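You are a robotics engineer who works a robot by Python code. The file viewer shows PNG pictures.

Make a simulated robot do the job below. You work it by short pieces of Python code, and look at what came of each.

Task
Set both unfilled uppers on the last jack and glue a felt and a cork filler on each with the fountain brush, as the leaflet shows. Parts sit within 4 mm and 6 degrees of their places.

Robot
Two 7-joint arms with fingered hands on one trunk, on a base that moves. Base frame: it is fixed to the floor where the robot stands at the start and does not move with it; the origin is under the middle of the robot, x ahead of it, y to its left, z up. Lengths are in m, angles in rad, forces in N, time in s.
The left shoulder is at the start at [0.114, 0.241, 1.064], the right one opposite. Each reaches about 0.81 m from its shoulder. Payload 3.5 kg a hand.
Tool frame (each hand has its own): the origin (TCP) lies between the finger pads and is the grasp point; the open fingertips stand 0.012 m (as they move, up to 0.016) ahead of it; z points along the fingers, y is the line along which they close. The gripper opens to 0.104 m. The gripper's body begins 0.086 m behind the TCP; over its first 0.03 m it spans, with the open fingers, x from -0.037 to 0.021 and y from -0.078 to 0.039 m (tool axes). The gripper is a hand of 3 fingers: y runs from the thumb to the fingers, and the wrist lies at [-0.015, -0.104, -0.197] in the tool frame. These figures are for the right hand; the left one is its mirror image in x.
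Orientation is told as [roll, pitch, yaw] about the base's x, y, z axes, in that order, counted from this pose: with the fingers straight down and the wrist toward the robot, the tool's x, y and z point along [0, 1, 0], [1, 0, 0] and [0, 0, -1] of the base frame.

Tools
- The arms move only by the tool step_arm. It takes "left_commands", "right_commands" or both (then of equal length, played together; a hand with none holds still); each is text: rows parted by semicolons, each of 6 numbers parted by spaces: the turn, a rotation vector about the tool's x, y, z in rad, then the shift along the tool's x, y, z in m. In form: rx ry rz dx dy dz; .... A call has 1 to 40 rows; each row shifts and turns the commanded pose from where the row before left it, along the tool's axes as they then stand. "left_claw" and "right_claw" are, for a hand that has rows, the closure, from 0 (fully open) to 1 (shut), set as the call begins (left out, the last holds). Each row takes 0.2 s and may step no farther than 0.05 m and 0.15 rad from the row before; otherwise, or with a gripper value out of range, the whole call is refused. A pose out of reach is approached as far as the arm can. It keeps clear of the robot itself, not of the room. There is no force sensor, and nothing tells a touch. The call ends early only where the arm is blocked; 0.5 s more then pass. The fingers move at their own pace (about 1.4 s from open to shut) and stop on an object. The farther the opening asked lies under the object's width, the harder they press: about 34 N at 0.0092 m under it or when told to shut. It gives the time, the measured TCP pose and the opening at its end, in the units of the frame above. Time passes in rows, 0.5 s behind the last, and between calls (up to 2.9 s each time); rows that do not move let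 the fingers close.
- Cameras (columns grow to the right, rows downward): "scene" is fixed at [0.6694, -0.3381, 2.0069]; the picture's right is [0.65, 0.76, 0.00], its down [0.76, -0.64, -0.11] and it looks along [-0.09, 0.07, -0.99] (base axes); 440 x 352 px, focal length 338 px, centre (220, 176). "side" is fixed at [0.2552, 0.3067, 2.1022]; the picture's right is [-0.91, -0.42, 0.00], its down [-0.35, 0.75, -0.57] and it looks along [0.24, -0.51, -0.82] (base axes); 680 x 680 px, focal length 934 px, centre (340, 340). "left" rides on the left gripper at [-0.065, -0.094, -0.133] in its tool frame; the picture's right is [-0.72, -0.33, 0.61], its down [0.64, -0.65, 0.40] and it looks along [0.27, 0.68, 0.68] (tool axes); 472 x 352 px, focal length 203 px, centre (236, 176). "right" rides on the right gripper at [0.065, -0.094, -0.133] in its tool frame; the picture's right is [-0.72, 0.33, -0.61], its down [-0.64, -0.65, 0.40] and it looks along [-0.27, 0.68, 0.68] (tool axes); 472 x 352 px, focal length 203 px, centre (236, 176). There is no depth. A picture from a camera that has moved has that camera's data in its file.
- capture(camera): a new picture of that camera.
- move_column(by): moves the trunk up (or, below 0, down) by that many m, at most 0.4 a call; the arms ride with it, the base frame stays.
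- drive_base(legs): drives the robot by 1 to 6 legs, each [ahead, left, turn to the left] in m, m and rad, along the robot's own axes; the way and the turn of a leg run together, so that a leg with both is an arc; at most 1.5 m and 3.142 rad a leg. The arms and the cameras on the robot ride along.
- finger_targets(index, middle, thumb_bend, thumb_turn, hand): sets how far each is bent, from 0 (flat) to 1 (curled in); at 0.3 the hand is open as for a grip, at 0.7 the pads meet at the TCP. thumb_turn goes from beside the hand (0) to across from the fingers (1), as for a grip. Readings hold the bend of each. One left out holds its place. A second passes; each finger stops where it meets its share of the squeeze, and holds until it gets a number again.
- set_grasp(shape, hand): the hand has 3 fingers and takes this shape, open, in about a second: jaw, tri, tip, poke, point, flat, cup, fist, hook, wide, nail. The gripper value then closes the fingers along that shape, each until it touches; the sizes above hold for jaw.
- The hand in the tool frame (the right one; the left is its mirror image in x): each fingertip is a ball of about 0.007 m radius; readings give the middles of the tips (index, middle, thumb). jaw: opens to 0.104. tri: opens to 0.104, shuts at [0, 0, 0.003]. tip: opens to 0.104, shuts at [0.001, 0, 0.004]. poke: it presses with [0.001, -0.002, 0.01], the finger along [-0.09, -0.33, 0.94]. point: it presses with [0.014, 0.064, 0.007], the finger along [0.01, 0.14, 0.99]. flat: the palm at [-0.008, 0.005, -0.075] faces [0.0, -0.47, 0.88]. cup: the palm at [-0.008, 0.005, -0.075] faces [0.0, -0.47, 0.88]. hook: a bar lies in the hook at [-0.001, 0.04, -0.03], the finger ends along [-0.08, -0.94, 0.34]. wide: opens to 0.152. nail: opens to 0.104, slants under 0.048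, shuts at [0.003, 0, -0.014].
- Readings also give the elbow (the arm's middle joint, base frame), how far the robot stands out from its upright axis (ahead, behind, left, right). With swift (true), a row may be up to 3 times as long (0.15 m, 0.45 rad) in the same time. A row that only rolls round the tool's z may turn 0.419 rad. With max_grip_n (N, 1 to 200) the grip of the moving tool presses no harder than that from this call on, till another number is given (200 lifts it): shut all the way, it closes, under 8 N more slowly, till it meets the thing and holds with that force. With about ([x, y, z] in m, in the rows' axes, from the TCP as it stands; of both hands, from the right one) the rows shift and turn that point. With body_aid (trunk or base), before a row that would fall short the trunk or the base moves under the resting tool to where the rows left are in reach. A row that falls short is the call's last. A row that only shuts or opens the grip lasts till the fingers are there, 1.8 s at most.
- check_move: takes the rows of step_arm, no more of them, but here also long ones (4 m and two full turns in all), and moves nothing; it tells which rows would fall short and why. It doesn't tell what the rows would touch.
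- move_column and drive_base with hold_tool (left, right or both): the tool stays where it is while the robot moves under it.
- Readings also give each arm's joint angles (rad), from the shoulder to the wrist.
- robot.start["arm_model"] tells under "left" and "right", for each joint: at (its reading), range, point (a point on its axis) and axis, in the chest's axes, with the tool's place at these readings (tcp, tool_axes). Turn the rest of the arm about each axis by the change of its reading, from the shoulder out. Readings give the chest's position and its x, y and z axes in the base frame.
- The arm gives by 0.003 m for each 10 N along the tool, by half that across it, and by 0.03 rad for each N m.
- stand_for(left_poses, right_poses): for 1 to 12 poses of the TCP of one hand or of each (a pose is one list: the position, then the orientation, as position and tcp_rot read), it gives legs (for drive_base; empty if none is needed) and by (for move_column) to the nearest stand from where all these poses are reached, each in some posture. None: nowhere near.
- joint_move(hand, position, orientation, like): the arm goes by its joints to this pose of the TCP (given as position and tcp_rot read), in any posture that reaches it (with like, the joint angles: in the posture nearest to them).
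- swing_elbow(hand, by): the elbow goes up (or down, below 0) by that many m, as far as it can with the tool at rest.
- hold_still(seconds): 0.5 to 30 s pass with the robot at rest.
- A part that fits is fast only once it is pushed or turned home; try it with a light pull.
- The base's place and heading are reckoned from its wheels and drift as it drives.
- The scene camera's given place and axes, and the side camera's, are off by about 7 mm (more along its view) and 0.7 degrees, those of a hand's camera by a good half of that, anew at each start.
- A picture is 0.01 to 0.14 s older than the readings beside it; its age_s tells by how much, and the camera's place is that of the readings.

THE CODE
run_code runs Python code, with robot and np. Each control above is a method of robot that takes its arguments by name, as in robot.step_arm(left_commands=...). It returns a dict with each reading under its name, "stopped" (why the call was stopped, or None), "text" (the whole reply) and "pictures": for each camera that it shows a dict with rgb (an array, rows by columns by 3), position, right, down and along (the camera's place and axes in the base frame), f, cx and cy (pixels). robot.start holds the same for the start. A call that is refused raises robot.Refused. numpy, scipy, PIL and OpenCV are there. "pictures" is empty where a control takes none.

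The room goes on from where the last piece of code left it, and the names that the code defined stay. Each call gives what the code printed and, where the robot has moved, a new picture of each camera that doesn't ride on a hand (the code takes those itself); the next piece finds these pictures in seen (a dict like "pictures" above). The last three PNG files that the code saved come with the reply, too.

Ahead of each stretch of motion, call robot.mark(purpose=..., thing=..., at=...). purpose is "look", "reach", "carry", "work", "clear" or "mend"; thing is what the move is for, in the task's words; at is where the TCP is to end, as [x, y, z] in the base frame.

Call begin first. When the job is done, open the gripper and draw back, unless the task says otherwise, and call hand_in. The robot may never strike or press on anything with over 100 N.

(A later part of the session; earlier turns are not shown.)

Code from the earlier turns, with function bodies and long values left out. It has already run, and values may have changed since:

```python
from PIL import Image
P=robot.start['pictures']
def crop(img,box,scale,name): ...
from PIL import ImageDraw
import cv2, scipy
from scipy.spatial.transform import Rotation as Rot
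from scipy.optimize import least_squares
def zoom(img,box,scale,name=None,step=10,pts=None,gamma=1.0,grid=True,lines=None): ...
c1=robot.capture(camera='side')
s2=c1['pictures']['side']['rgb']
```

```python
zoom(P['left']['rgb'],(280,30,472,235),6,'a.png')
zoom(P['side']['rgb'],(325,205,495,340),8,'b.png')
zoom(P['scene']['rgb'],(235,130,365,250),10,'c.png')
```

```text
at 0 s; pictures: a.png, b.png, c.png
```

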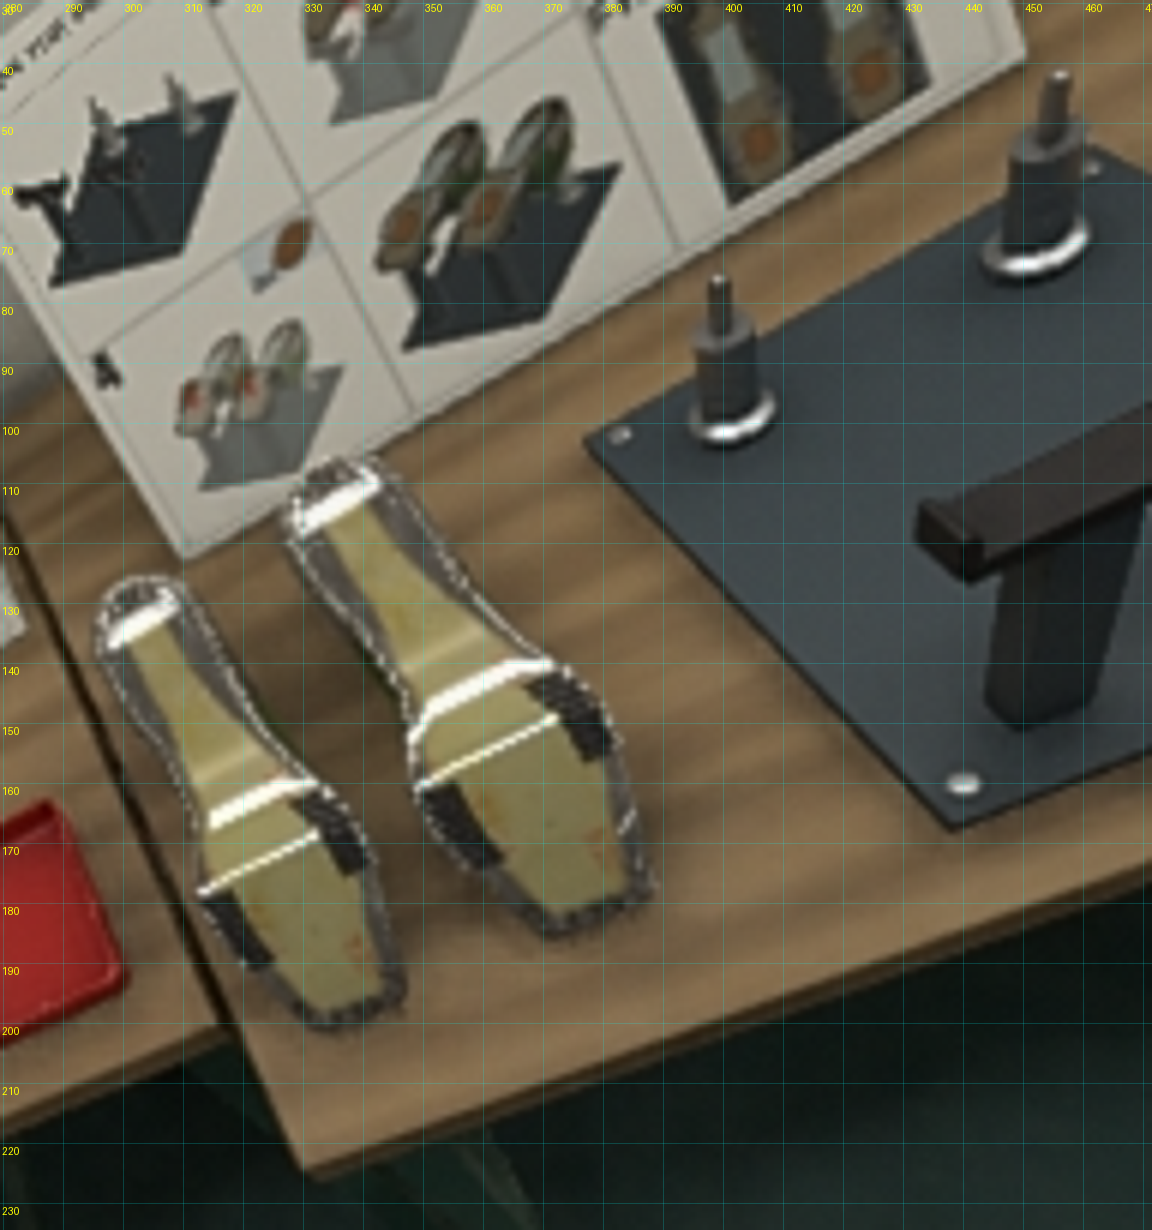

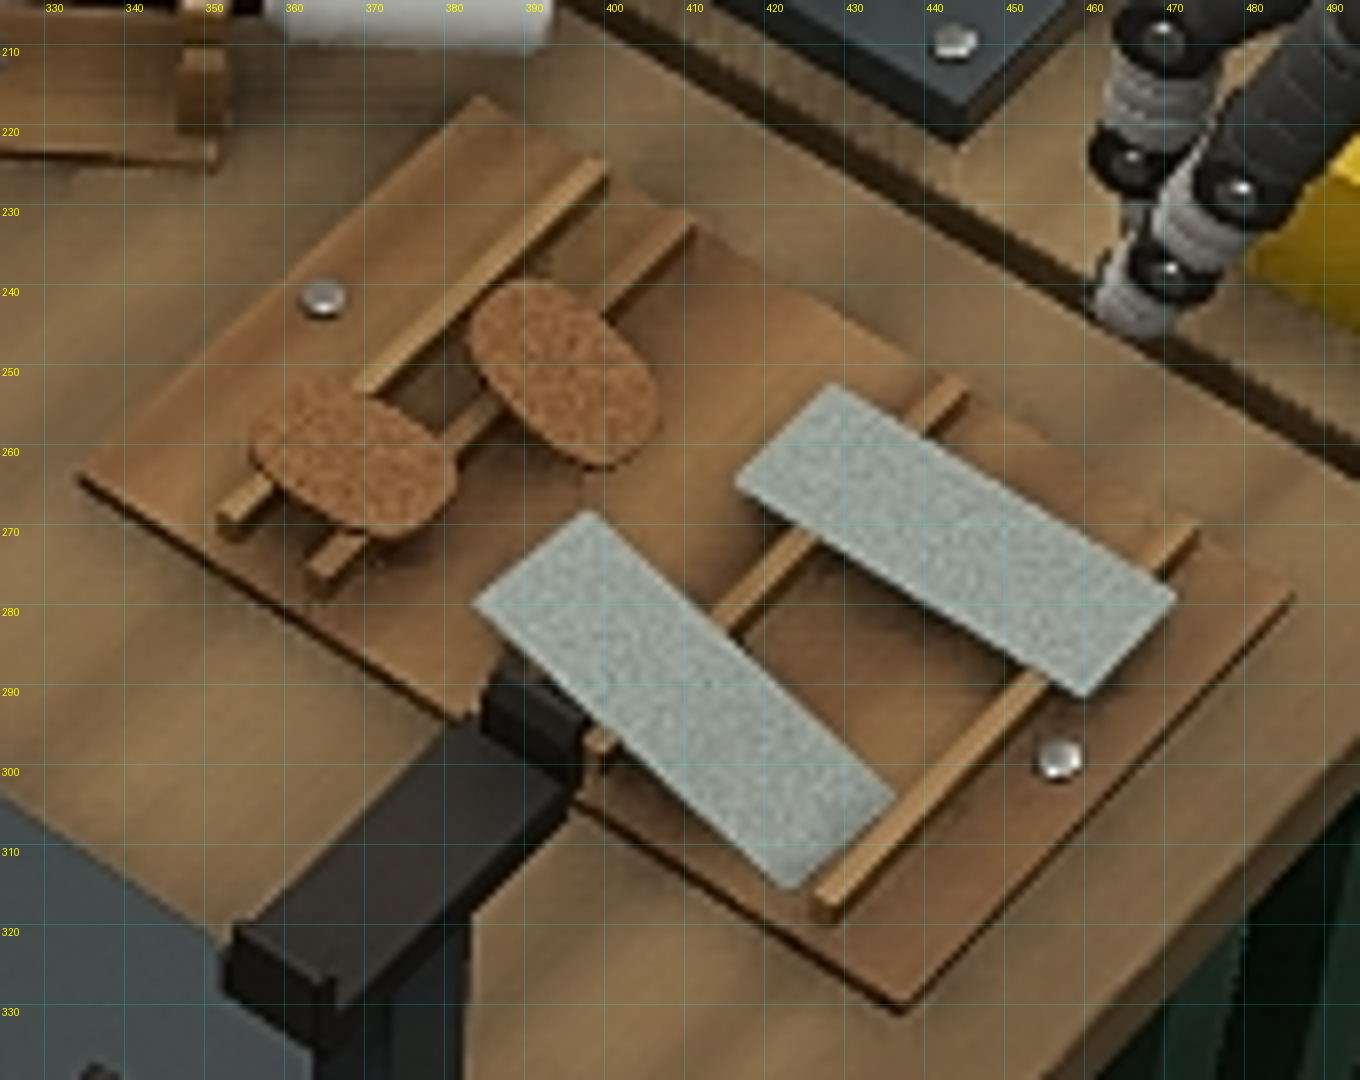

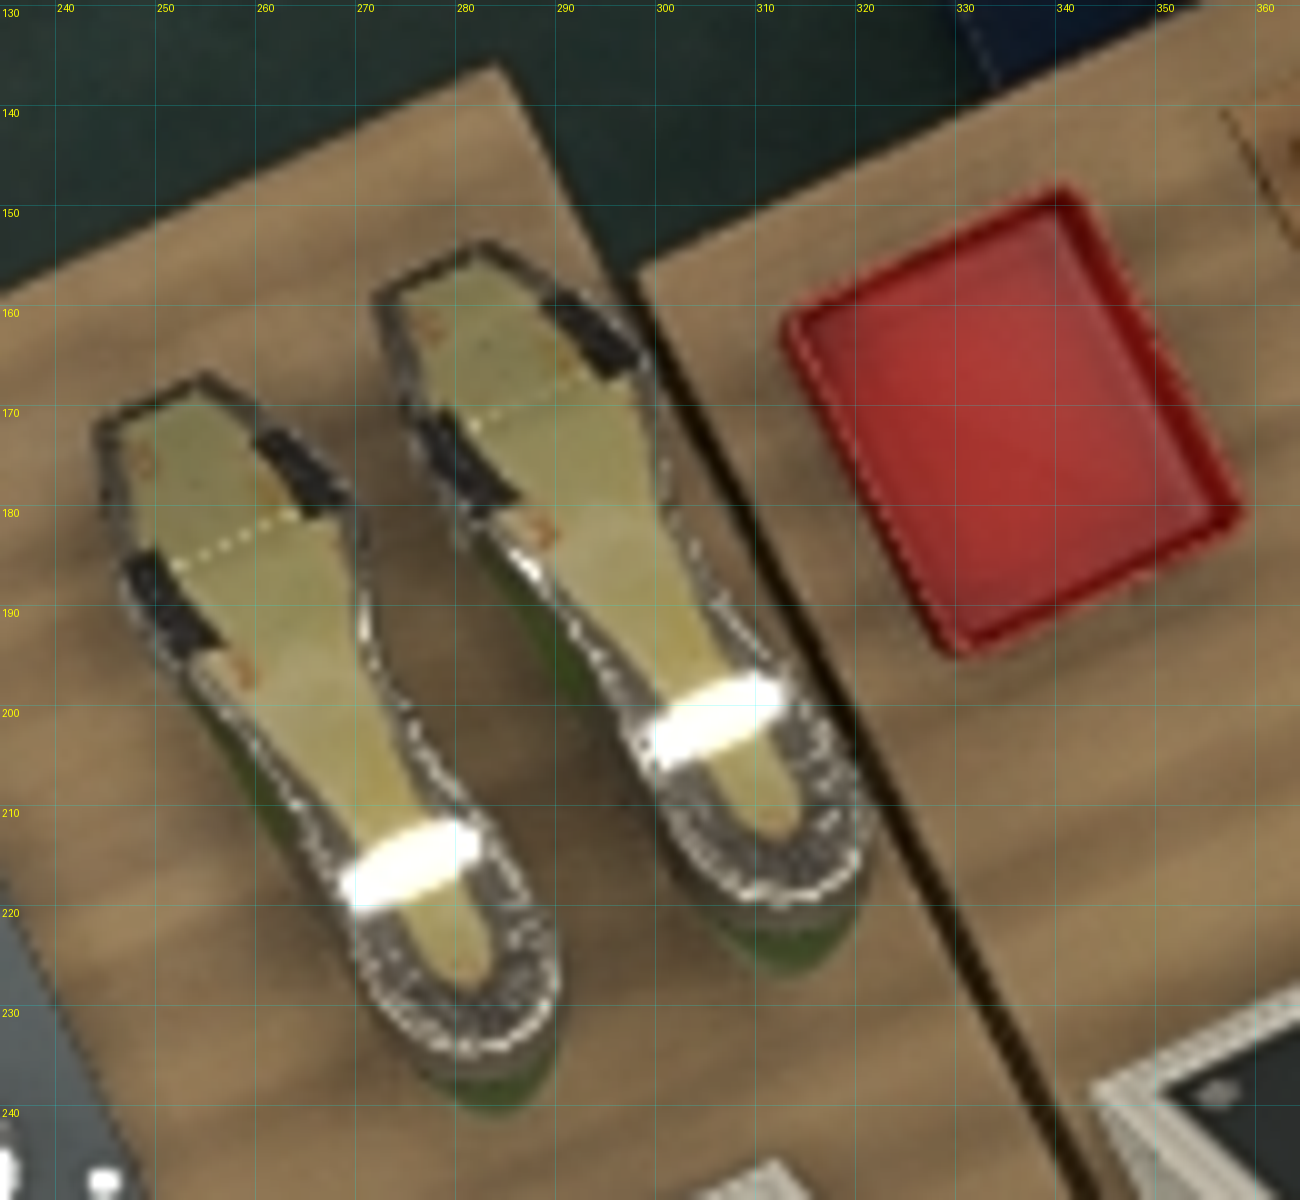

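```python
VIEWS={}   # name -> dict(cam, pic, epoch)
OBS=[]     # (view, point, U, V, sigma)   edge convention
def addview(name,cam,pic,epoch=0):
    VIEWS[name]=dict(cam=cam,pic=pic,epoch=epoch)
for k in P: addview(k+'0',k,P[k])
def addobs(view,x0,y0,s,d,sig=0.4):
    for n,(X,Y) in d.items():
        for o in [o for o in OBS if o[0]==view and o[1]==n]: OBS.remove(o)
        OBS.append((view,n,X/s+x0,Y/s+y0,sig))
addobs('side0',190,255,6,dict(sFL=(105.5,597),sNR=(1234,617),pinL=(237.5,362),pinR=(543.5,87),shL=(248,433),shR=(550,160),cFL=(43,607),cNR=(1296,626)))
addobs('side0',325,205,8,dict(tsN=(1059,757),tsF=(323,296),fA1=(896,797),fA2=(789,891),fA3=(472,602),fA4=(589,509),fB1=(1178,597),fB2=(1085,699),fB3=(734,482),fB4=(832,381),tNL=(900,1010),tFL=(78,477)))
addobs('scene0',100,170,8,dict(sFL=(1163,626),sFR=(750,825),tsN=(162,455),tsF=(352,893),pinL=(1063,620),pinR=(785,755),fA1=(248,467),fA2=(322,440),fA3=(386,648),fA4=(301,680),fB1=(56,507),fB2=(134,471),fB3=(226,675),fB4=(146,712),cFL=(1198,642),cFR=(741,864),tNL=(304,356),tFL=(518,842)))
addobs('scene0',235,130,10,dict(tab=(497,62)))
addobs('right0',110,110,7,dict(sNL=(171,389),sNR=(484,762),sFR=(804,477),sFL=(574,183),cNL=(120,386),cNR=(474,805),cFR=(826,483),cFL=(569,165),fA3=(812,782),fA4=(860,847),fA1=(712,984),fA2=(660,922),tsF=(950,770),tNL=(592,970),shL=(645,190),shR=(803,390)))
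addobs('right0',0,0,2.5,dict(tab=(95,208)),0.7)
addobs('left0',280,30,6,dict(sFL=(620,434),sNL=(963,783),sFR=(1092,167),pinL=(718,279),pinR=(1060,75),cFL=(583,440),cNL=(952,826),tab=(306,1166),shL=(723,330),shR=(1047,137)))
addobs('side0',0,0,1,dict(tab=(211,606)),1.0)
CAMS=['scene','side','left','right']
CAL={c:np.zeros(6) for c in CAMS}
EP={0:np.zeros(3)}
PTS={}
KNOWN={}
def campose(view,cal=None,ep=None):
    v=VIEWS[view] if isinstance(view,str) else view
    cal=CAL if cal is None else cal; ep=EP if ep is None else ep
    p=v['pic']; R=np.array([p['right'],p['down'],p['along']],float).T
    u,_,vt=np.linalg.svd(R); R=u@vt
    c=cal[v['cam']]
    pos=np.array(p['position'])+R@c[:3]; R=R@Rot.from_rotvec(c[3:]).as_matrix()
    return pos,R,p['f'],p['cx'],p['cy']
def proj(view,X,cal=None,ep=None):
    pos,R,f,cx,cy=campose(view,cal,ep)
    q=(np.asarray(X,float)-pos)@R
    return np.stack([cx+f*q[...,0]/q[...,2],cy+f*q[...,1]/q[...,2]],-1)
def ray(view,U,V):
    pos,R,f,cx,cy=campose(view)
    d=R@np.array([(U-cx)/f,(V-cy)/f,1]); return pos,d/np.linalg.norm(d)
def onz(view,U,V,z):
    p,d=ray(view,U,V); return p+d*(z-p[2])/d[2]
def tri(obs):
    A=np.zeros((3,3));b=np.zeros(3)
    for v,U,V in obs:
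        p,d=ray(v,U,V); M=np.eye(3)-np.outer(d,d); A+=M;b+=M@p
    X=np.linalg.solve(A,b)
    r=least_squares(lambda X:np.concatenate([proj(v,X)-[U,V] for v,U,V in obs]),X)
    return r.x,np.round(r.fun,2)
LEVEL=[['sFL','sFR','sNL','sNR'],['cFL','cFR','cNL','cNR'],['pinL','pinR'],['shL','shR'],['tsN','tsF'],['tNL','tFL']]
def bundle(verbose=True):
    names=sorted({o[1] for o in OBS if sum(1 for q in OBS if q[1]==o[1])>=2 and o[1] not in KNOWN})
    X0=[tri([(o[0],o[2],o[3]) for o in OBS if o[1]==n])[0] for n in names]
    ob=[o for o in OBS if o[1] in names or o[1] in KNOWN]
    def un(x):
        cal={c:x[6*i:6*i+6] for i,c in enumerate(CAMS)}
        pts={n:x[24+3*i:27+3*i] for i,n in enumerate(names)}; pts.update(KNOWN)
        return cal,pts
    vs=sorted({o[0] for o in ob})
    byv={v:[o for o in ob if o[0]==v] for v in vs}
    def res(x):
        cal,pts=un(x); r=[]
        for v in vs:
            oo=byv[v]; uv=proj(v,np.array([pts[o[1]] for o in oo]),cal)
            r.append(((uv-np.array([[o[2],o[3]] for o in oo]))/np.array([[o[4]] for o in oo])).ravel())
        for c in CAMS:
            k=1 if c in('scene','side') else 0.55
            r.append(cal[c]/(k*np.array([.004,.004,.007,.007,.007,.007])))
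        for g in LEVEL:
            zs=np.array([pts[n][2] for n in g if n in pts])
            if len(zs)>1: r.append((zs-zs.mean())/0.0003)
        return np.concatenate(r)
    x0=np.concatenate([CAL[c] for c in CAMS]+X0)
    s=least_squares(res,x0,loss='soft_l1',f_scale=2,x_scale=0.001)
    cal,pts=un(s.x); CAL.update(cal); PTS.update(pts)
    cov=np.linalg.pinv(s.jac.T@s.jac); sd=np.sqrt(np.diag(cov))
    if verbose:
        for c in CAMS: print(c,np.round(CAL[c],4))
        for i,n in enumerate(names):
            print(n,np.round(pts[n],4),'sd',np.round(sd[24+3*i:27+3*i]*1000,1),[(o[0],np.round(np.linalg.norm(proj(o[0],pts[n])-[o[2],o[3]]),1).item()) for o in ob if o[1]==n])
bundle()
```

```text
scene [-0.0016  0.0007  0.0105 -0.0045 -0.0117 -0.0063]
side [-0.0008 -0.0008  0.0009  0.0039 -0.001  -0.0014]
left [-0.0013  0.0014  0.0063 -0.0026 -0.0063  0.0043]
right [ 0.0021  0.0009 -0.0042 -0.0003  0.004   0.0012]
cFL [ 0.8188 -0.3516  0.8564] sd [5.1 2.9 5.9] [('side0', 0.3), ('scene0', 0.3), ('right0', 0.5), ('left0', 0.3)]
cFR [ 0.7667 -0.5548  0.8565] sd [5.1 3.9 5.9] [('scene0', 0.0), ('right0', 0.1)]
cNL [ 0.5653 -0.2864  0.8565] sd [3.6 2.5 5.9] [('right0', 0.0), ('left0', 0.0)]
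cNR [ 0.5134 -0.4885  0.8565] sd [3.5 3.4 5.9] [('side0', 0.2), ('right0', 0.3)]
fA1 [ 0.5093 -0.6111  0.858 ] sd [3.7 4.3 6.7] [('side0', 0.2), ('scene0', 0.2), ('right0', 0.4)]
fA2 [ 0.5204 -0.5807  0.8551] sd [3.8 4.1 6.6] [('side0', 0.1), ('scene0', 0.1), ('right0', 0.2)]
fA3 [ 0.6053 -0.6088  0.8741] sd [4.2 4.2 6.4] [('side0', 0.1), ('scene0', 0.1), ('right0', 0.1)]
fA4 [ 0.5933 -0.6432  0.8735] sd [4.2 4.5 6.5] [('side0', 0.3), ('scene0', 0.1), ('right0', 0.5)]
fB1 [ 0.4731 -0.68    0.8654] sd [3.7 5.  7. ] [('side0', 0.1), ('scene0', 0.3)]
fB2 [ 0.4814 -0.6467  0.8646] sd [3.7 4.7 6.9] [('side0', 0.0), ('scene0', 0.0)]
fB3 [ 0.5705 -0.6693  0.8647] sd [4.1 4.9 6.9] [('side0', 0.2), ('scene0', 0.3)]
fB4 [ 0.5616 -0.7031  0.8662] sd [4.1 5.1 7. ] [('side0', 0.1), ('scene0', 0.2)]
pinL [ 0.7669 -0.385   0.9565] sd [4.6 2.9 5.2] [('side0', 0.1), ('scene0', 0.2), ('left0', 0.0)]
pinR [ 0.7377 -0.4979  0.9565] sd [4.5 3.4 5.2] [('side0', 0.1), ('scene0', 0.0), ('left0', 0.2)]
sFL [ 0.8035 -0.359   0.8615] sd [5.  2.9 5.9] [('side0', 0.1), ('scene0', 0.1), ('right0', 0.1), ('left0', 0.1)]
sFR [ 0.7558 -0.5416  0.8615] sd [4.9 3.8 5.9] [('scene0', 0.2), ('right0', 0.2), ('left0', 0.2)]
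sNL [ 0.5746 -0.3     0.8614] sd [3.7 2.6 5.9] [('right0', 0.1), ('left0', 0.1)]
sNR [ 0.5283 -0.4812  0.8615] sd [3.6 3.3 5.9] [('side0', 0.1), ('right0', 0.2)]
shL [ 0.7673 -0.3851  0.9252] sd [4.7 2.9 5.5] [('side0', 0.1), ('right0', 0.1), ('left0', 0.1)]
shR [ 0.7384 -0.4982  0.9253] sd [4.6 3.5 5.5] [('side0', 0.3), ('right0', 0.1), ('left0', 0.5)]
tFL [ 0.7018 -0.6204  0.8525] sd [4.8 4.4 6.5] [('side0', 0.1), ('scene0', 0.3)]
tNL [ 0.4888 -0.5646  0.8525] sd [3.6 3.9 6.5] [('side0', 0.2), ('scene0', 0.4), ('right0', 0.0)]
tab [ 0.6011 -0.0093  0.845 ] sd [3.9 2.9 6.2] [('scene0', 0.5), ('right0', 0.7), ('left0', 0.2), ('side0', 1.0)]
tsF [ 0.6734 -0.6853  0.8574] sd [4.7 4.8 6.6] [('side0', 0.1), ('scene0', 0.1), ('right0', 0.2)]
tsN [ 0.4822 -0.6356  0.8574] sd [3.7 4.4 6.6] [('side0', 0.0), ('scene0', 0.1)]
at 0 s; pictures: none, as the robot has not moved
```

```python
zoom(P['side']['rgb'],(60,405,230,570),8,'a.png',gamma=0.8)
zoom(P['right']['rgb'],(65,45,195,145),10,'b.png',gamma=0.7)
zoom(P['left']['rgb'],(288,100,398,210),11,'c.png',gamma=0.8)
```

```text
at 0 s; pictures: a.png, b.png, c.png
```

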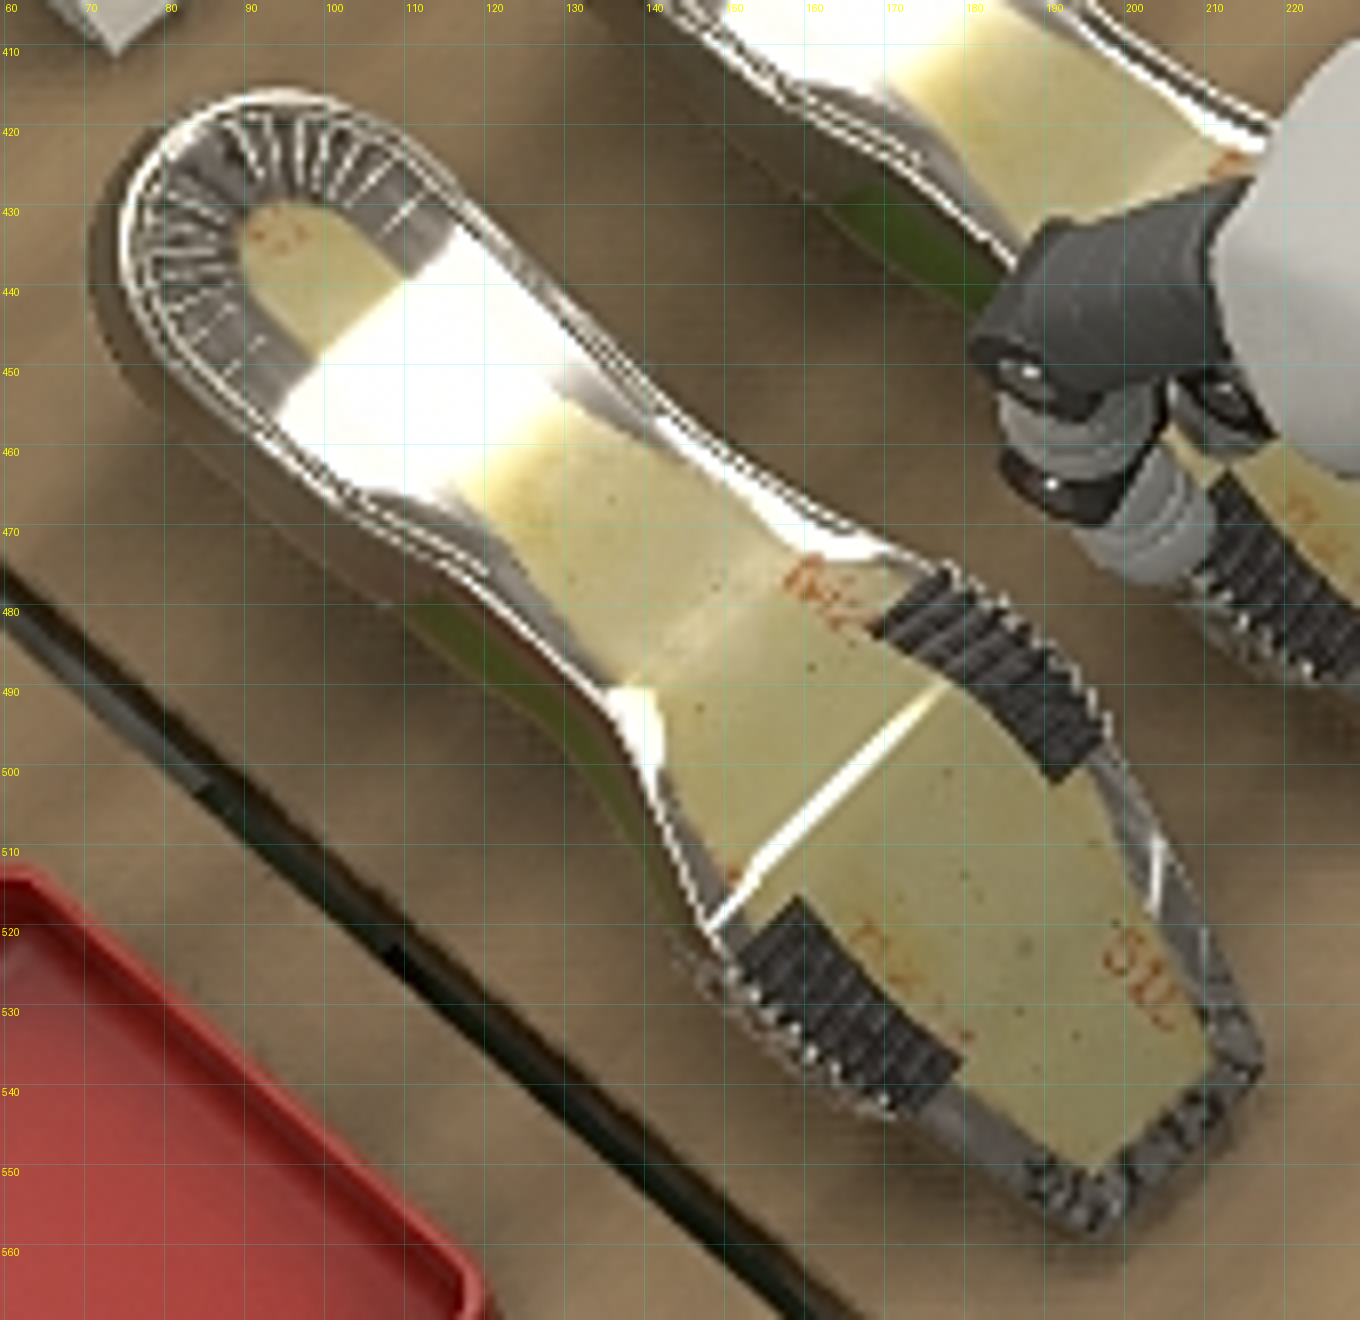

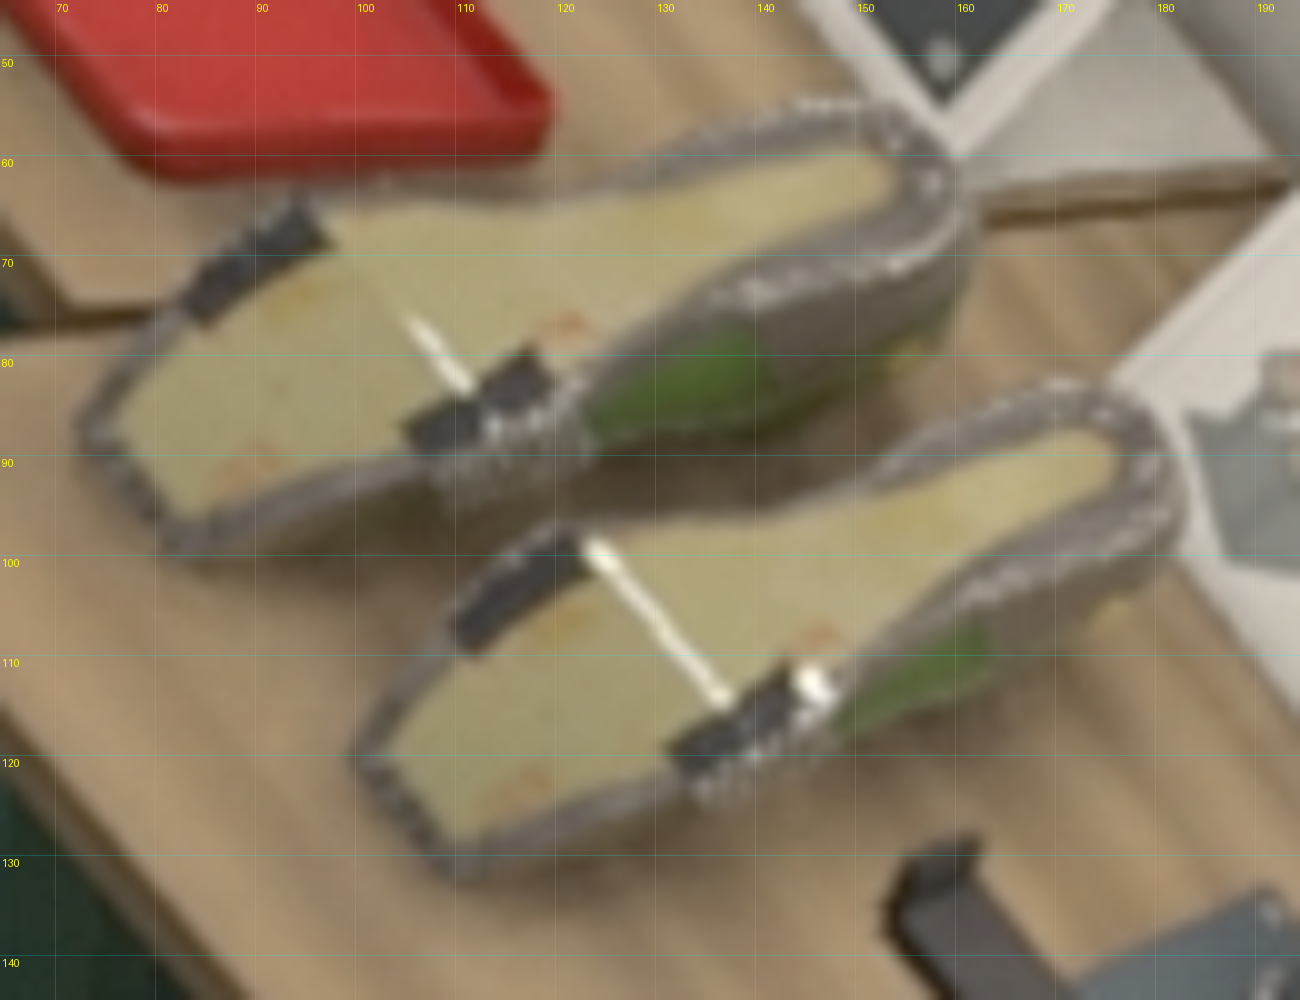

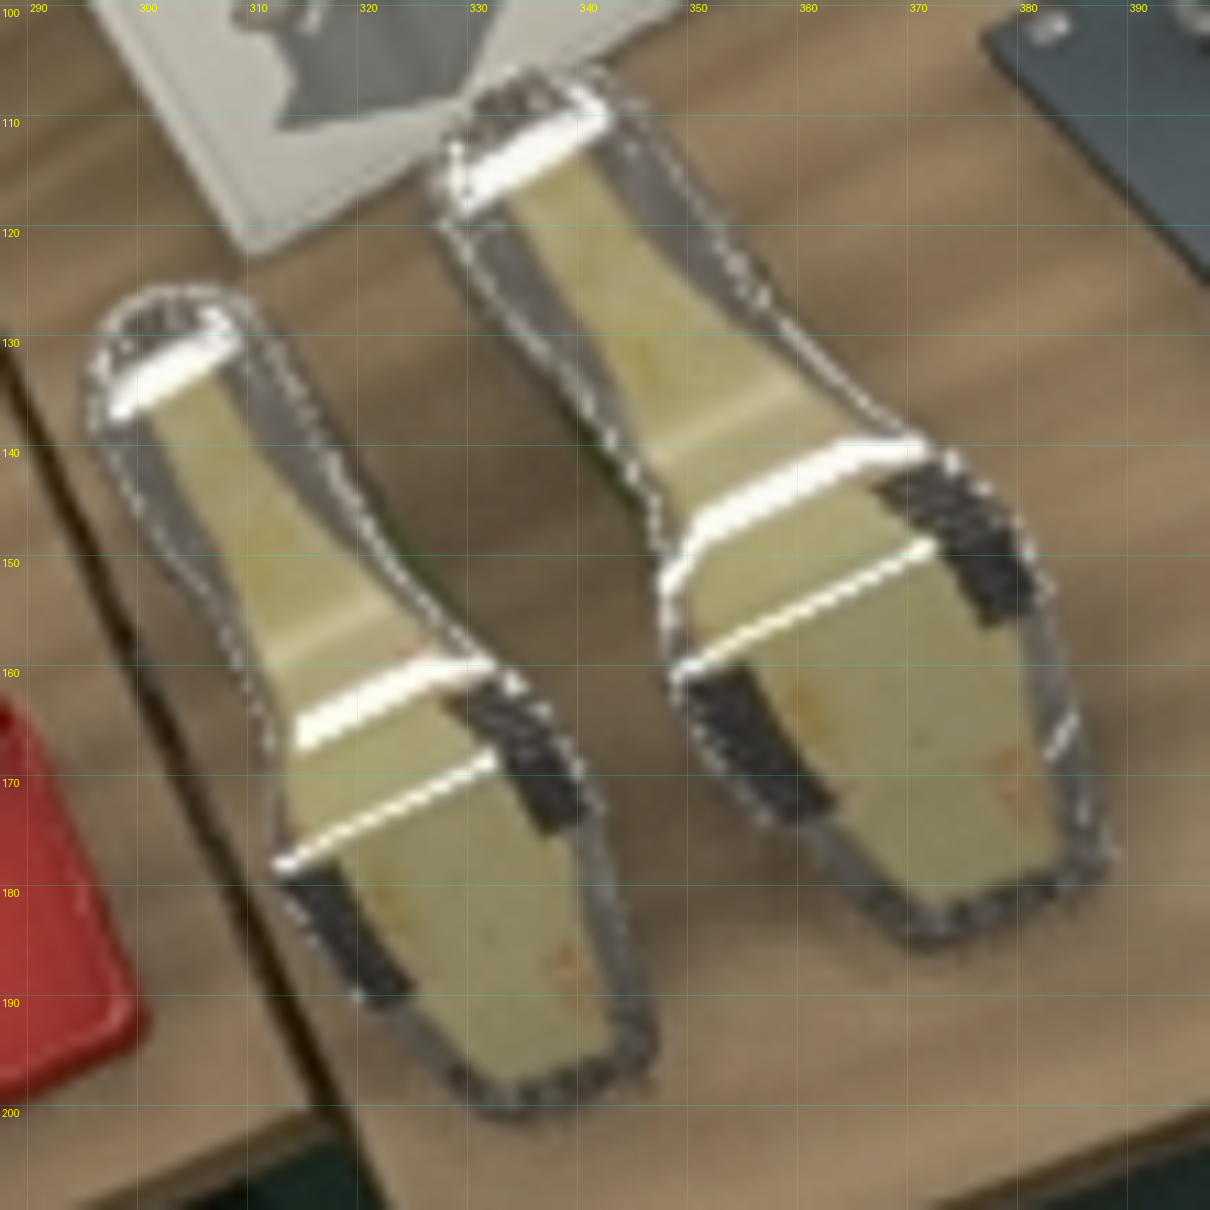

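```python
addobs('side0',60,405,8,dict(u2pRh=(868,630),u2pRt=(1056,786),u2pLh=(798,896),u2pLt=(963,1062),u2tR=(1215,1058),u2tL=(1088,1168),u2h=(255,213)),0.6)
addobs('right0',65,45,10,dict(u2pRh=(530,345),u2pRt=(402,430),u2pLh=(335,243),u2pLt=(203,328),u2tR=(185,520),u2tL=(113,425),u2h=(890,165),u1pRh=(790,660),u1pRt=(665,752),u1pLt=(470,655),u1tR=(465,850),u1tL=(385,755),u1h=(1112,447)),0.6)
addobs('left0',288,100,11,dict(u2pRh=(441,703),u2pRt=(548,838),u2pLh=(338,866),u2pLt=(413,988),u2tR=(617,1047),u2tL=(505,1083),u1pRh=(872,490),u1pRt=(990,628),u1pLh=(745,665),u1pLt=(838,803),u1tR=(1067,865),u1tL=(925,908)),0.6)
addobs('scene0',235,130,10,dict(u2pRh=(521,494),u2pRt=(449,409),u2pLh=(609,382),u2pLt=(540,310),u2tR=(398,295),u2tL=(478,258),u2h=(778,838),u1pRh=(222,642),u1pRt=(152,549),u1pLh=(309,520),u1pLt=(250,447),u1tR=(118,425),u1tL=(200,390),u1h=(470,987)),0.6)
addobs('side0',50,340,5,dict(u1pLh=(818,620),u1pLt=(915,718),u1tL=(990,792),u1tR=(1062,722),u1h=(483,212)),0.7)
bundle()
# leaflet corners
lf=[tri([('side0',722/4,80+64/4),('scene0',0,0)][:1]+[('left0',0,0)][:0]+[('right0',765/2.5,313/2.5)])]
LBL=tri([('side0',298/4,80+1325/4),('scene0',90+890/4,130+464/4),('left0',288+255/11,100+258/11)])
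LBR=tri([('side0',1049/4,80+688/4),('scene0',90+425/4,130+680/4),('left0',280+1028/6,30+60/6)])
LTL=tri([('right0',587/2.5,67/2.5),('scene0',90+1107/4,130+725/4),('left0',667/2.5,122/2.5)])
print(LBL,LBR,LTL)
```

```text
scene [-0.0012  0.0001  0.0101 -0.0053 -0.0119 -0.0068]
side [ 0.0001 -0.0005 -0.0004  0.0037 -0.0017 -0.0019]
left [-0.0013  0.0007  0.0072 -0.0024 -0.0065  0.0065]
right [ 0.0018  0.0009 -0.0039 -0.0012  0.0036  0.0003]
cFL [ 0.8196 -0.3517  0.8543] sd [5.1 2.9 5.8] [('side0', 0.2), ('scene0', 0.2), ('right0', 0.5), ('left0', 0.2)]
cFR [ 0.7675 -0.5554  0.8544] sd [5.1 3.8 5.8] [('scene0', 0.0), ('right0', 0.1)]
cNL [ 0.5659 -0.2862  0.8543] sd [3.6 2.5 5.8] [('right0', 0.2), ('left0', 0.1)]
cNR [ 0.5136 -0.4891  0.8544] sd [3.5 3.3 5.8] [('side0', 0.2), ('right0', 0.3)]
fA1 [ 0.5095 -0.612   0.8559] sd [3.8 4.2 6.6] [('side0', 0.2), ('scene0', 0.2), ('right0', 0.4)]
fA2 [ 0.5206 -0.5815  0.853 ] sd [3.8 4.  6.5] [('side0', 0.1), ('scene0', 0.1), ('right0', 0.2)]
fA3 [ 0.6057 -0.6096  0.8721] sd [4.2 4.1 6.3] [('side0', 0.1), ('scene0', 0.1), ('right0', 0.2)]
fA4 [ 0.5938 -0.6441  0.8714] sd [4.2 4.4 6.4] [('side0', 0.3), ('scene0', 0.1), ('right0', 0.5)]
fB1 [ 0.4733 -0.6811  0.8633] sd [3.7 4.8 6.8] [('side0', 0.1), ('scene0', 0.3)]
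fB2 [ 0.4816 -0.6476  0.8625] sd [3.7 4.6 6.7] [('side0', 0.0), ('scene0', 0.0)]
fB3 [ 0.5709 -0.6703  0.8625] sd [4.1 4.7 6.8] [('side0', 0.2), ('scene0', 0.3)]
fB4 [ 0.562  -0.7042  0.864 ] sd [4.1 5.  6.8] [('side0', 0.1), ('scene0', 0.2)]
pinL [ 0.7674 -0.3852  0.9549] sd [4.6 2.8 5.1] [('side0', 0.1), ('scene0', 0.1), ('left0', 0.1)]
pinR [ 0.7383 -0.4982  0.9549] sd [4.5 3.3 5.2] [('side0', 0.1), ('scene0', 0.0), ('left0', 0.2)]
sFL [ 0.8042 -0.3592  0.8594] sd [5.  2.8 5.8] [('side0', 0.1), ('scene0', 0.1), ('right0', 0.1), ('left0', 0.1)]
sFR [ 0.7565 -0.5421  0.8594] sd [4.9 3.7 5.8] [('scene0', 0.3), ('right0', 0.3), ('left0', 0.2)]
sNL [ 0.5752 -0.2999  0.8594] sd [3.7 2.5 5.8] [('right0', 0.2), ('left0', 0.1)]
sNR [ 0.5285 -0.4817  0.8594] sd [3.6 3.2 5.8] [('side0', 0.2), ('right0', 0.3)]
shL [ 0.7678 -0.3852  0.9236] sd [4.7 2.9 5.4] [('side0', 0.1), ('right0', 0.2), ('left0', 0.1)]
shR [ 0.7389 -0.4985  0.9236] sd [4.6 3.4 5.4] [('side0', 0.3), ('right0', 0.2), ('left0', 0.5)]
tFL [ 0.7025 -0.6212  0.8503] sd [4.8 4.3 6.4] [('side0', 0.1), ('scene0', 0.3)]
tNL [ 0.4889 -0.5654  0.8503] sd [3.6 3.8 6.4] [('side0', 0.2), ('scene0', 0.4), ('right0', 0.0)]
tab [ 0.6016 -0.0088  0.8435] sd [3.9 2.8 6.1] [('scene0', 0.4), ('right0', 0.4), ('left0', 0.3), ('side0', 1.5)]
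tsF [ 0.6741 -0.6863  0.8552] sd [4.7 4.7 6.4] [('side0', 0.1), ('scene0', 0.1), ('right0', 0.1)]
tsN [ 0.4824 -0.6366  0.8552] sd [3.7 4.3 6.5] [('side0', 0.0), ('scene0', 0.1)]
u1h [ 0.8212 -0.2317  0.9478] sd [4.9 2.6 5.4] [('right0', 0.3), ('scene0', 0.6), ('side0', 0.2)]
u1pLh [ 0.68   -0.1722  0.9101] sd [4.2 2.6 6. ] [('left0', 0.2), ('scene0', 0.2), ('side0', 0.1)]
u1pLt [ 0.6477 -0.1657  0.8874] sd [4.  2.5 5.7] [('right0', 0.5), ('left0', 0.1), ('scene0', 0.8), ('side0', 0.2)]
u1pRh [ 0.6923 -0.2196  0.9178] sd [4.3 2.5 5.7] [('right0', 0.3), ('left0', 0.3), ('scene0', 0.0)]
u1pRt [ 0.6551 -0.2151  0.8987] sd [4.2 2.5 5.9] [('right0', 0.1), ('left0', 0.1), ('scene0', 0.1)]
u1tL [ 0.6245 -0.1646  0.8616] sd [3.9 2.5 5.9] [('right0', 0.3), ('left0', 0.1), ('scene0', 0.3), ('side0', 0.2)]
u1tR [ 0.6163 -0.194   0.8596] sd [3.9 2.5 5.9] [('right0', 0.6), ('left0', 0.8), ('scene0', 0.6), ('side0', 0.4)]
u2h [ 0.8476 -0.129   0.9471] sd [5.1 2.7 5.3] [('side0', 0.2), ('right0', 0.3), ('scene0', 0.6)]
u2pLh [ 0.7067 -0.0697  0.91  ] sd [4.2 2.6 5.4] [('side0', 0.3), ('right0', 0.0), ('left0', 0.7), ('scene0', 0.8)]
u2pLt [ 0.6746 -0.0632  0.8861] sd [4.1 2.6 5.6] [('side0', 0.6), ('right0', 0.2), ('left0', 0.5), ('scene0', 0.6)]
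u2pRh [ 0.7191 -0.1159  0.9172] sd [4.3 2.5 5.4] [('side0', 0.2), ('right0', 0.3), ('left0', 0.1), ('scene0', 0.6)]
u2pRt [ 0.6821 -0.1116  0.8965] sd [4.1 2.5 5.5] [('side0', 0.2), ('right0', 0.6), ('left0', 0.4), ('scene0', 0.3)]
u2tL [ 0.6513 -0.0628  0.8626] sd [4.  2.7 5.8] [('side0', 0.5), ('right0', 0.3), ('left0', 0.4), ('scene0', 0.4)]
u2tR [ 0.6425 -0.0906  0.8607] sd [4.  2.6 5.8] [('side0', 0.2), ('right0', 0.0), ('left0', 0.2), ('scene0', 0.2)]
(array([ 0.94175612, -0.18369327,  0.85108603]), array([-0.13, -0.1 , -0.3 , -0.08, -0.06,  0.22])) (array([ 0.82960036, -0.59224238,  0.85010796]), array([-0.17,  0.24, -0.18,  0.01,  0.07, -0.24])) (array([ 1.08618668, -0.2229968 ,  1.11508783]), array([-0.1 , -0.21, -0.6 ,  0.34, -0.58,  0.26]))
at 0 s; pictures: none, as the robot has not moved
```

```python
def sample(view,X,img=None):
    uv=proj(view,X)-0.5
    img=VIEWS[view]['pic']['rgb'] if img is None else img
    return cv2.remap(img,uv[...,0].astype(np.float32),uv[...,1].astype(np.float32),cv2.INTER_CUBIC)
def rectify(view,O,ex,ey,xr,yr,res,img=None):
    xs=np.arange(xr[0],xr[1],res)+res/2; ys=np.arange(yr[1],yr[0],-res)-res/2
    X=O+xs[None,:,None]*ex+ys[:,None,None]*ey
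    return sample(view,X,img)
LO=LBL[0]; lx=LBR[0]-LO; Lw=np.linalg.norm(lx); lx/=Lw
ly=LTL[0]-LO; ly-=lx*(ly@lx); Lh=np.linalg.norm(ly); ly/=Lh
print(Lw,Lh,lx,ly)
caps=[robot.capture(camera='side')['pictures']['side']['rgb'].astype(np.float32) for i in range(6)]
print([np.abs(c-caps[0]).mean() for c in caps])
sideavg=np.mean(caps,0).astype(np.uint8)
Image.fromarray(rectify('side0',LO,lx,ly,(0,Lw),(0,Lh),0.0003,sideavg)).save('a.png')
Image.fromarray(rectify('side0',LO,lx,ly,(0.28,Lw),(0,0.15),0.00013,sideavg)).save('b.png')
Image.fromarray(rectify('side0',LO,lx,ly,(0.14,0.29),(0,0.15),0.00013,sideavg)).save('c.png')
```

```text
0.42366524677434997 0.3034814885215011 [-0.2647273  -0.96432055 -0.0023086 ] [ 0.4750897  -0.13250518  0.86990353]
[np.float32(0.0), np.float32(0.7976687), np.float32(0.797833), np.float32(0.7966861), np.float32(0.7968829), np.float32(0.79813075)]
at 0 s; pictures: a.png, b.png, c.png
```

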